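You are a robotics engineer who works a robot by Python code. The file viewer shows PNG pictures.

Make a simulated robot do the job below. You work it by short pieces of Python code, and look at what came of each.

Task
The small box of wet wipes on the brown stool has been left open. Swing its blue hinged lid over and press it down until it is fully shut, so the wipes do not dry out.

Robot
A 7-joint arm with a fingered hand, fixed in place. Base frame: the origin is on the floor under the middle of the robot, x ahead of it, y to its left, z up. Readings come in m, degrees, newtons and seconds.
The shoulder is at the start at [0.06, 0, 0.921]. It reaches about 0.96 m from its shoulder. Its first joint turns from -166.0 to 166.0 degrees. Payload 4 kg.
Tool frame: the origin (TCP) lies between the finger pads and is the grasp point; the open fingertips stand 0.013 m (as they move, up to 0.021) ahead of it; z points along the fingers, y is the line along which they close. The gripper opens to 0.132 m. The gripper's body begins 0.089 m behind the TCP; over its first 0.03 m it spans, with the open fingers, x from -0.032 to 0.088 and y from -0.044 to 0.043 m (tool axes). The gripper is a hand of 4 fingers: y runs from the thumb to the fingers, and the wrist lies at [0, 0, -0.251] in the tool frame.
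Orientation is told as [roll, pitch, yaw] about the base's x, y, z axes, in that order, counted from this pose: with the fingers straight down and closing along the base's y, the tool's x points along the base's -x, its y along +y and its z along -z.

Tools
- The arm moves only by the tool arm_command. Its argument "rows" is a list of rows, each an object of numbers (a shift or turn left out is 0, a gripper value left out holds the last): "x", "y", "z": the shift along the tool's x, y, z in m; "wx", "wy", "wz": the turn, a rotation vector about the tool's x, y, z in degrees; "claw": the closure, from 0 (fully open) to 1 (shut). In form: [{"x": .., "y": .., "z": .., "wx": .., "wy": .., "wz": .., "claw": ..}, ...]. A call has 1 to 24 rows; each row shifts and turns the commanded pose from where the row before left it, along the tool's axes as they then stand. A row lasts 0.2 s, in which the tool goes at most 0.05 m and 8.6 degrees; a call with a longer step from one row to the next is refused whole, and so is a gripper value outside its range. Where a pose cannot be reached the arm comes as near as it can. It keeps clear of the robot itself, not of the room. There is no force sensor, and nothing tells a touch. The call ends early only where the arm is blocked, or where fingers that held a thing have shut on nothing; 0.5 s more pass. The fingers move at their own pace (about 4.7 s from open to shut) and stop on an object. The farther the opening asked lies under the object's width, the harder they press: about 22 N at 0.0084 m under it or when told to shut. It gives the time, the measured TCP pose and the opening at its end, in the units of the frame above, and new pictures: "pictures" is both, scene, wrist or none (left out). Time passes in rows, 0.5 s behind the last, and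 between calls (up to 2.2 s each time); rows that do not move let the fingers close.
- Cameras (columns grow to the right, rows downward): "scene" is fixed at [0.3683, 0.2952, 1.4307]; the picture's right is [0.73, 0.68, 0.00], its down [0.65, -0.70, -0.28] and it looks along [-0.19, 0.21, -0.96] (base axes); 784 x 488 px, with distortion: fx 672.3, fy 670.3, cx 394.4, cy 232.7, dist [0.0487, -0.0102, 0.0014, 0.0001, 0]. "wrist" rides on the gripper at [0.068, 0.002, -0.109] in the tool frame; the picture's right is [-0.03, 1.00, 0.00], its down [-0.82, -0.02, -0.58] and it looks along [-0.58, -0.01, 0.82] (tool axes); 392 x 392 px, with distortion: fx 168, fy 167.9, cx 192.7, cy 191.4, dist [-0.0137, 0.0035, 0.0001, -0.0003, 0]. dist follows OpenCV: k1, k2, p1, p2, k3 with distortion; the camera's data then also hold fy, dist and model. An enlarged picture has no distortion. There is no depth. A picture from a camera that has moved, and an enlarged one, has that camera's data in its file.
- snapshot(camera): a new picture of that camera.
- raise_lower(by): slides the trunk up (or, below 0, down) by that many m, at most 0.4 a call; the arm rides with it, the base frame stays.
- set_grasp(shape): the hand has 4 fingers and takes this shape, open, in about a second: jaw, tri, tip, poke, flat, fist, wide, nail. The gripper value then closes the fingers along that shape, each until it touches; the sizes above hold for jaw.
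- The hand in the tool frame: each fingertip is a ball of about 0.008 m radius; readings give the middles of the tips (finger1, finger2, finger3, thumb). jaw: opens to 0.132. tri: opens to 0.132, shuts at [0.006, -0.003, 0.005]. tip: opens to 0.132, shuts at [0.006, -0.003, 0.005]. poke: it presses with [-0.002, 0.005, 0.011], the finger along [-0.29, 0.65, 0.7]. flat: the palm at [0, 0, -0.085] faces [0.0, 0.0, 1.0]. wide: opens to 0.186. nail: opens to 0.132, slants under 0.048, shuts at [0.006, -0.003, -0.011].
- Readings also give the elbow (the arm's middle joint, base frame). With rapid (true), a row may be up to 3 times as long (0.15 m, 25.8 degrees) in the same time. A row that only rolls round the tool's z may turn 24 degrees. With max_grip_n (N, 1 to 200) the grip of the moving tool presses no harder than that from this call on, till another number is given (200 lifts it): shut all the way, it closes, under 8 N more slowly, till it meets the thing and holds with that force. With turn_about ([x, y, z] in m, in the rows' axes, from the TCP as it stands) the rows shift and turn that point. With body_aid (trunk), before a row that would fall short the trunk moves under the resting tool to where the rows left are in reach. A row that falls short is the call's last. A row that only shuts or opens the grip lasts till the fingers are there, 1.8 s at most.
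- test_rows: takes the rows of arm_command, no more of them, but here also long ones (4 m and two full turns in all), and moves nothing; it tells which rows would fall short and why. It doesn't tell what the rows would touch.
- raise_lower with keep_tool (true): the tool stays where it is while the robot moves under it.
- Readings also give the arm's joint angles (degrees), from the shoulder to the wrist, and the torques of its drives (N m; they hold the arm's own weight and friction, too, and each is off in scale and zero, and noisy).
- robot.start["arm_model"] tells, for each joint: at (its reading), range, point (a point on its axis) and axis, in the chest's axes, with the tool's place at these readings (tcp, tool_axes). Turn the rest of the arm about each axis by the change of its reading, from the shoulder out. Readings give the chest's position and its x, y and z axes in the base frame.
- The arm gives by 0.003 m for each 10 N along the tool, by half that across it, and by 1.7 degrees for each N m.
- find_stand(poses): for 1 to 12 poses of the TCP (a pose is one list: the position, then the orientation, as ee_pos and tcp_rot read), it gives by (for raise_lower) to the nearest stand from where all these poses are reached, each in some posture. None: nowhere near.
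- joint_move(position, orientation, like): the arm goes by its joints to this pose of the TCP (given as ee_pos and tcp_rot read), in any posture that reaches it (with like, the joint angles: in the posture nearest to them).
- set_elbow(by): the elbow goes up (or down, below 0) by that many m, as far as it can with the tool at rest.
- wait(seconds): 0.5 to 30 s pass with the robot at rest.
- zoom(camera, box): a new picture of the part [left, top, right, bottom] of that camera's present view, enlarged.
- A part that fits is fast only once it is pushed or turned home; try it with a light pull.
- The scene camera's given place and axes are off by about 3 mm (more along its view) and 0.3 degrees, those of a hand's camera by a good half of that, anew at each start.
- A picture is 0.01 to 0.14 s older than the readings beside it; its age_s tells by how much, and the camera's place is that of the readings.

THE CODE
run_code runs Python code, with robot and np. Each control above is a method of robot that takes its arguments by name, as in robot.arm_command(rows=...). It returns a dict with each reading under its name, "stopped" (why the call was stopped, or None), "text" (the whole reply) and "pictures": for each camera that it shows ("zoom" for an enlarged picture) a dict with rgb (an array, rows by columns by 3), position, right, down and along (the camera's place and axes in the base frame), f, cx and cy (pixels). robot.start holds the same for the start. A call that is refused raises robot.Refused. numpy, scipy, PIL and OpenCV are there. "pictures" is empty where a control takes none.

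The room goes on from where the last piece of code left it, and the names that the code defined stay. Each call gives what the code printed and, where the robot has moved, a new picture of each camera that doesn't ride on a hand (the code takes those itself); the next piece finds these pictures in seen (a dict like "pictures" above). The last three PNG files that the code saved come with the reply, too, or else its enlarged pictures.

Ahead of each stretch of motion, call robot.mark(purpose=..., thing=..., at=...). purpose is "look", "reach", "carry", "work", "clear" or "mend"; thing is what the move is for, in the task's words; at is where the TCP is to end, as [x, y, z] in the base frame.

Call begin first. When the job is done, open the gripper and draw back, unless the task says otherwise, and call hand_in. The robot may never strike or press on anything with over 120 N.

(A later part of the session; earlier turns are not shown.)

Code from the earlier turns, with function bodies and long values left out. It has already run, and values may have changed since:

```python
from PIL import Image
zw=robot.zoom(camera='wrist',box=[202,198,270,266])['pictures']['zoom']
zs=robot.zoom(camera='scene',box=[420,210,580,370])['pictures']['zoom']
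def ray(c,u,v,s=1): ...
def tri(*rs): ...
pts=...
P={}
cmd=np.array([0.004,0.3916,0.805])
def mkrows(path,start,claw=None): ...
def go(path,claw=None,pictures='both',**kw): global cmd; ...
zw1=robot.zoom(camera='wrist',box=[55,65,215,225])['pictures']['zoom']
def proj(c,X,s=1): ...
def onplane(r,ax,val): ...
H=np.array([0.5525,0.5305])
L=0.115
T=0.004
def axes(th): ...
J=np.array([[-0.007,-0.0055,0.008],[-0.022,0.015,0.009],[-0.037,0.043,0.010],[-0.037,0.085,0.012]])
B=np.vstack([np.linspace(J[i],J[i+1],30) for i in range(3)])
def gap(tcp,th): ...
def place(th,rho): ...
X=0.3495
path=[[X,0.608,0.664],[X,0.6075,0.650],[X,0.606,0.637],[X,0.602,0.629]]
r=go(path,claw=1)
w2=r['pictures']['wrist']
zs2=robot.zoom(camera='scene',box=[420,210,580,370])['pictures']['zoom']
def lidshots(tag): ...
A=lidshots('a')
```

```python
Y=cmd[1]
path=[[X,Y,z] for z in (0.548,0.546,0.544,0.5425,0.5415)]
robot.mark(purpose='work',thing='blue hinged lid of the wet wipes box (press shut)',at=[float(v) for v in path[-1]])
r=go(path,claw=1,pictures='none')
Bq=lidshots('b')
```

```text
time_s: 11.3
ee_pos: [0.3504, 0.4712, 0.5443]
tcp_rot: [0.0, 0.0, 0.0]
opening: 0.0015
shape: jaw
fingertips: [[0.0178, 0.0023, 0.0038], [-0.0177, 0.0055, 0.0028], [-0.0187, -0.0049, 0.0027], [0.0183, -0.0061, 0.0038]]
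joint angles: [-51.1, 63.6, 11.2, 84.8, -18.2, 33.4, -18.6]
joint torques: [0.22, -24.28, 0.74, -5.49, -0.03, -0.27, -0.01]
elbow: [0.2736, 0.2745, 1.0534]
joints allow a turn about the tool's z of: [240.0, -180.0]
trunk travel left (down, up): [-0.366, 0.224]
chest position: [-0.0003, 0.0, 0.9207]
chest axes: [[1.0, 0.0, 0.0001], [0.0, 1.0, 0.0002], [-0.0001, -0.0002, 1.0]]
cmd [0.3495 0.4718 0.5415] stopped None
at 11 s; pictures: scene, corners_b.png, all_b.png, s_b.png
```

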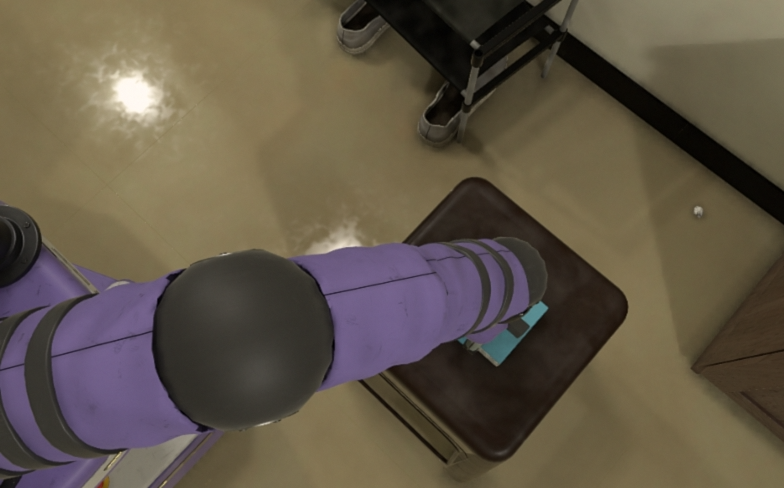

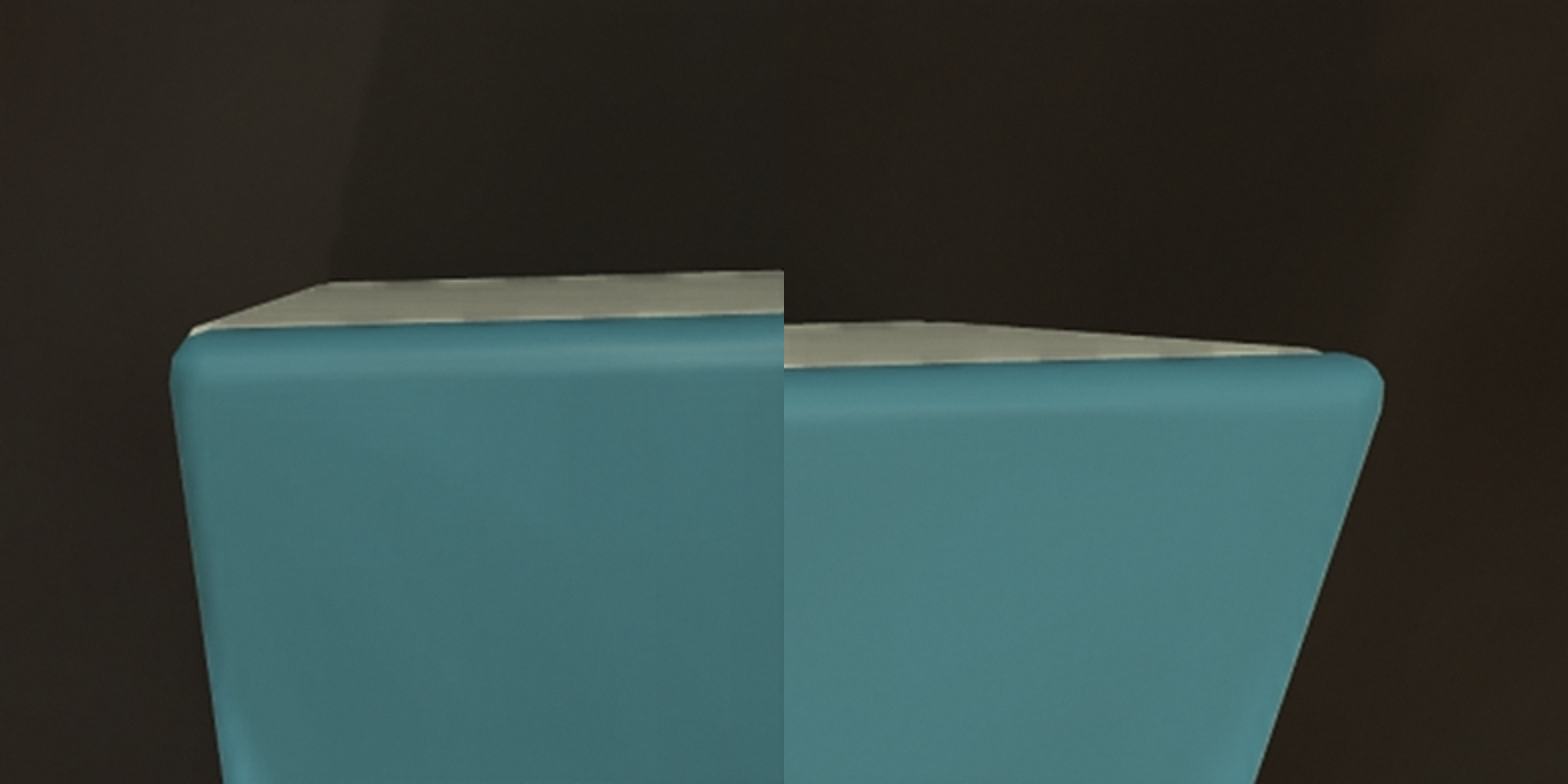

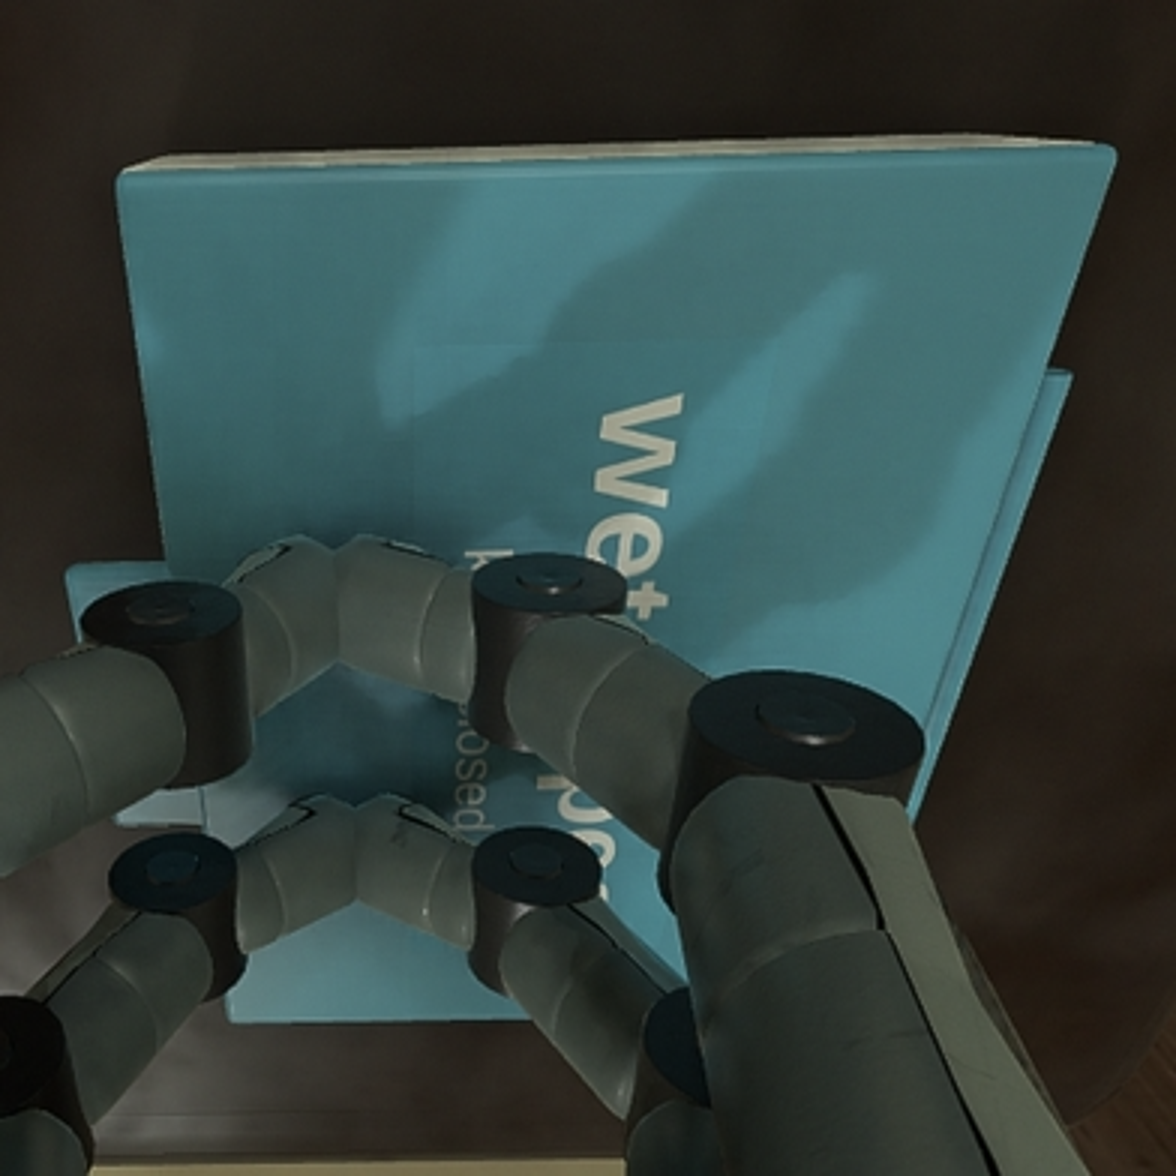

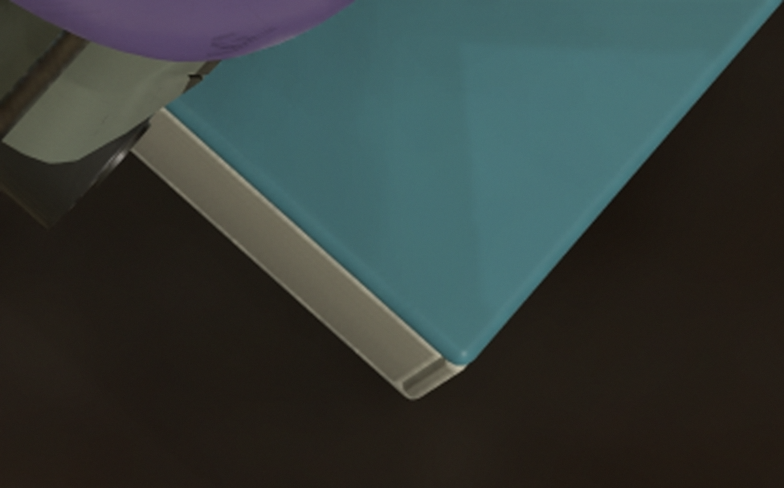

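```python
c=Bq['all']
for z in (0.529,0.531,0.533,0.535):
    a=onplane(ray(c,118,174,3),2,z);b=onplane(ray(c,228,1022,3),2,z);h=onplane(ray(c,1118,147,3),2,z);e=onplane(ray(c,526,1020,3),2,z)
    print(z,a.round(4),b.round(4),h.round(4),e.round(4),'front len',np.linalg.norm(a-b).round(4),'side',np.linalg.norm(a-h).round(4))
# heights along the vertical corner edges, from the base corner
for n,base,rim,lid in [('fl',(328,283),(188,331),(171,372)),('hl',(935-784,321),(1326-784,353),(1385-784,385))]:
    b=onplane(ray(Bq[n],*base,2),2,0.501)
    print(n,b.round(4),'rim z',onplane(ray(Bq[n],*rim,2),1,b[1])[2].round(4),'lid z',onplane(ray(Bq[n],*lid,2),1,b[1])[2].round(4))
print('tip bottom z',r['ee_pos'][2]-0.0033-0.008)
```

```text
0.529 [0.2884 0.4479 0.529 ] [0.4145 0.4471 0.529 ] [0.2886 0.5515 0.529 ] [0.4155 0.4993 0.529 ] front len 0.1262 side 0.1036
0.531 [0.2883 0.4483 0.531 ] [0.4124 0.4475 0.531 ] [0.2885 0.5502 0.531 ] [0.4133 0.4989 0.531 ] front len 0.1242 side 0.1019
0.533 [0.2882 0.4487 0.533 ] [0.4103 0.448  0.533 ] [0.2884 0.549  0.533 ] [0.4112 0.4984 0.533 ] front len 0.1222 side 0.1003
0.535 [0.2881 0.4491 0.535 ] [0.4083 0.4484 0.535 ] [0.2883 0.5478 0.535 ] [0.4091 0.498  0.535 ] front len 0.1202 side 0.0987
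fl [0.2881 0.4488 0.501 ] rim z 0.5313 lid z 0.535
hl [0.2883 0.5503 0.501 ] rim z 0.5276 lid z 0.5313
tip bottom z 0.533
at 11 s; pictures: none, as the robot has not moved
```

```python
from scipy.ndimage import gaussian_filter
def edge(c,us,v0,v1,kind):
    im=c['rgb'].astype(float);f=gaussian_filter(im[...,2]-im[...,0],0.7)
    ds=[]
    for u in us:
        p=f[v0:v1,u];g=np.diff(p)*kind;i=int(np.argmax(g));lo=max(i-2,0);w=np.clip(g[lo:i+3],0,None)
        v=v0+0.5+(w*np.arange(lo,lo+len(w))).sum()/w.sum();ds.append(ray(c,u,v)[1])
    U,S,Vt=np.linalg.svd(np.array(ds));return Vt[2],S[2]
for nm,S_,vf in (('before',A,333),('pressed',Bq,340)):
    c=S_['all']
    n1,e1=edge(c,range(60,350),42,66,1);n2,e2=edge(c,range(88,166),vf-7,vf+7,-1)
    d=np.cross(n1,n2);d/=np.linalg.norm(d);d*=-np.sign(d[1])
    print(nm,d.round(4),'lid angle',np.degrees(np.arcsin(d[2])).round(2),e1,e2)
```

```text
before [-4.0e-04 -1.0e+00 -5.3e-03] lid angle -0.3 0.002946647794531421 0.0024705220147101105
pressed [-0.0023 -1.     -0.0038] lid angle -0.22 0.002719113676797847 0.0021796927931151656
at 11 s; pictures: none, as the robot has not moved
```

```python
goal=np.array([0.17,0.46,0.70]);ctrl=np.array([cmd[0],cmd[1],0.68])
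N=22
ts=np.arange(1,N+1)/N; ss=np.sin(np.pi/2*ts)*0.5+0.5*(0.5-0.5*np.cos(np.pi*ts))
path=[(1-s)**2*cmd+2*s*(1-s)*ctrl+s*s*goal for s in ss]
rows=mkrows(path,cmd,0);rows[0]['claw']=1;rows[1]['claw']=1
robot.mark(purpose='clear',thing='box of wet wipes',at=goal.tolist())
r=robot.arm_command(rows=rows,pictures='both');cmd=goal;print(r['text'])
w3=r['pictures']['wrist']
uv=np.array([proj(w3,P[k]) for k in('r00','r01','r10','r11','b00')]);m=uv.mean(0)
c=robot.zoom(camera='wrist',box=[int(m[0]-42),int(m[1]-42),int(m[0]+48),int(m[1]+48)])['pictures']['zoom']
Image.fromarray(c['rgb']).resize((1176,1176),Image.BICUBIC).save('zw3.png')
zs3=robot.zoom(camera='scene',box=[420,210,580,370])['pictures']['zoom']
Image.fromarray(zs3['rgb']).resize((1568,976),Image.BICUBIC).save('zs3.png')
```

```text
time_s: 16.1
ee_pos: [0.1698, 0.4595, 0.7]
tcp_rot: [0.0, -0.1, 0.0]
opening: 0.1319
shape: jaw
fingertips: [[0.0183, 0.0746, 0.0053], [-0.0177, 0.0739, 0.0056], [-0.0177, -0.0732, 0.006], [0.019, -0.0743, 0.0056]]
joint angles: [-65.5, 37.0, 14.4, 108.0, -14.5, 36.8, -1.2]
joint torques: [-0.27, -21.55, 1.03, -6.8, 0.12, 0.05, 0.0]
elbow: [0.1592, 0.2324, 1.1938]
joints allow a turn about the tool's z of: [220.0, -210.0]
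trunk travel left (down, up): [-0.366, 0.224]
chest position: [-0.0001, 0.0002, 0.9207]
chest axes: [[1.0, 0.0, -0.0001], [0.0, 1.0, -0.0001], [0.0001, 0.0001, 1.0]]
at 16 s; pictures: scene, zw3.png, zs3.png
```

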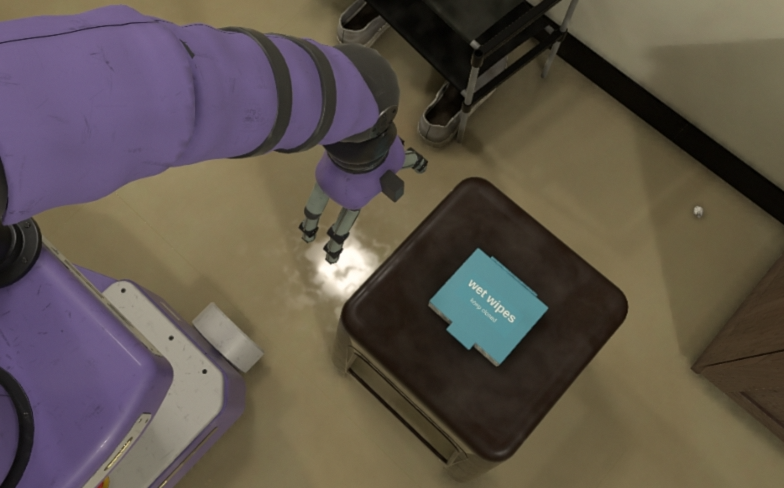

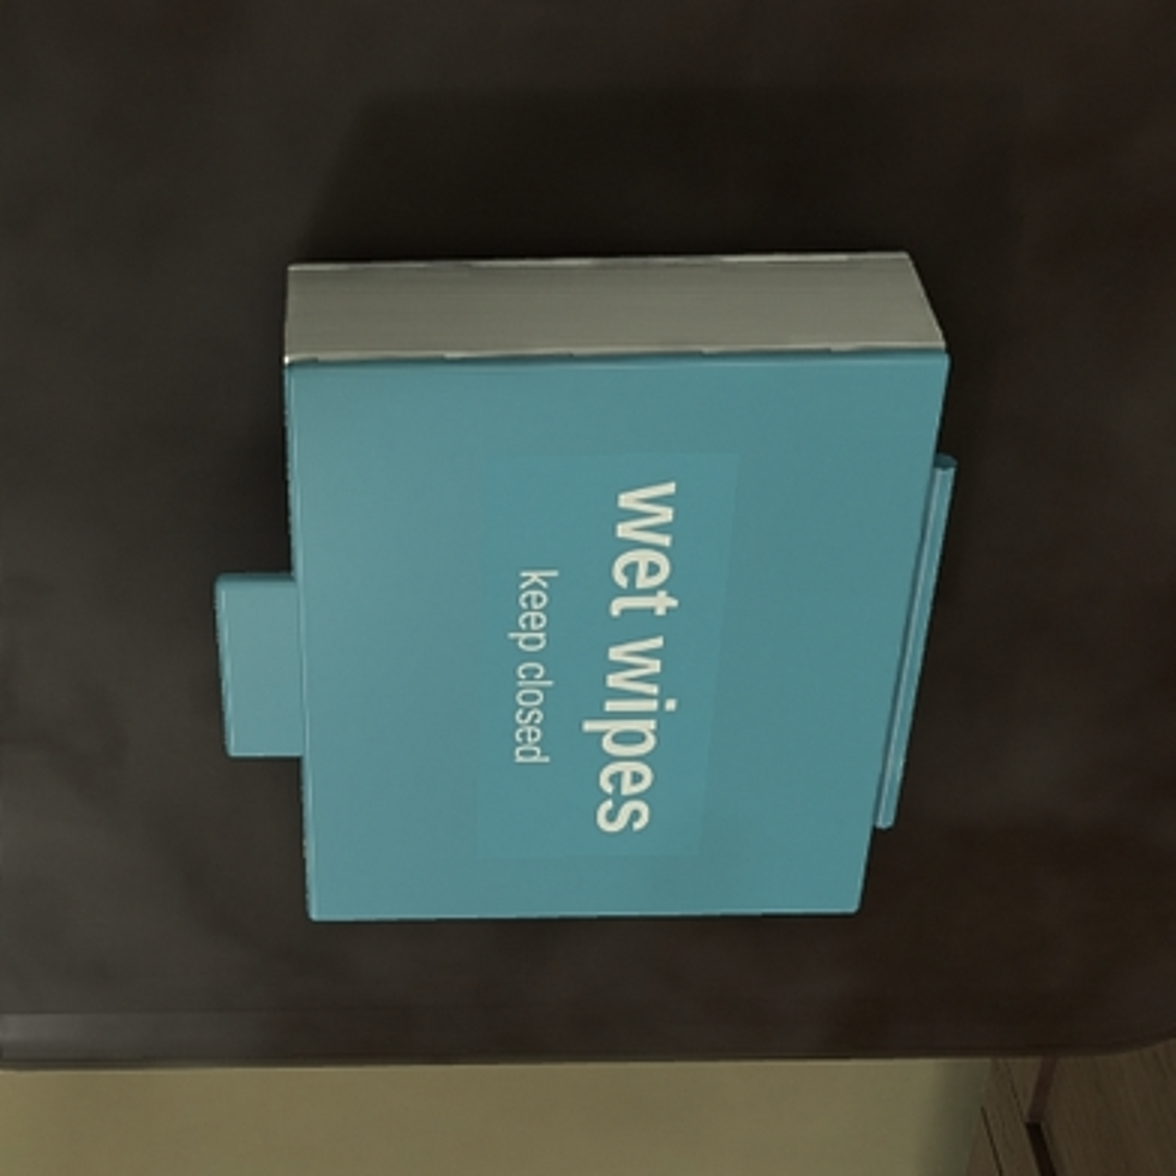

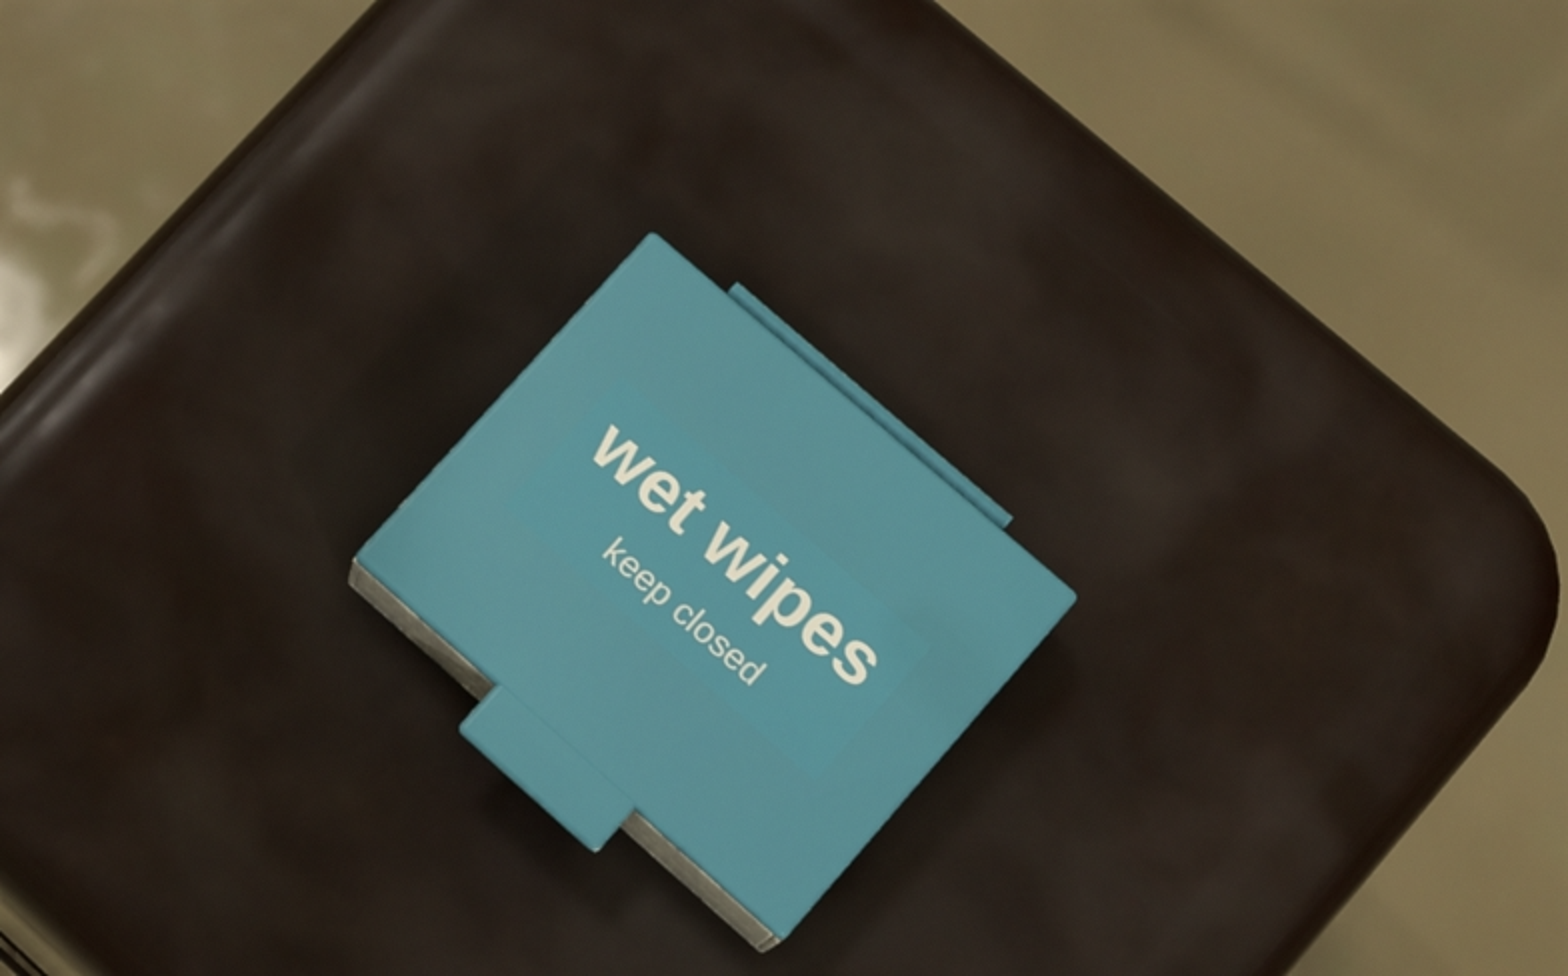

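Request:
hand_in()

```text
Handed in.
```

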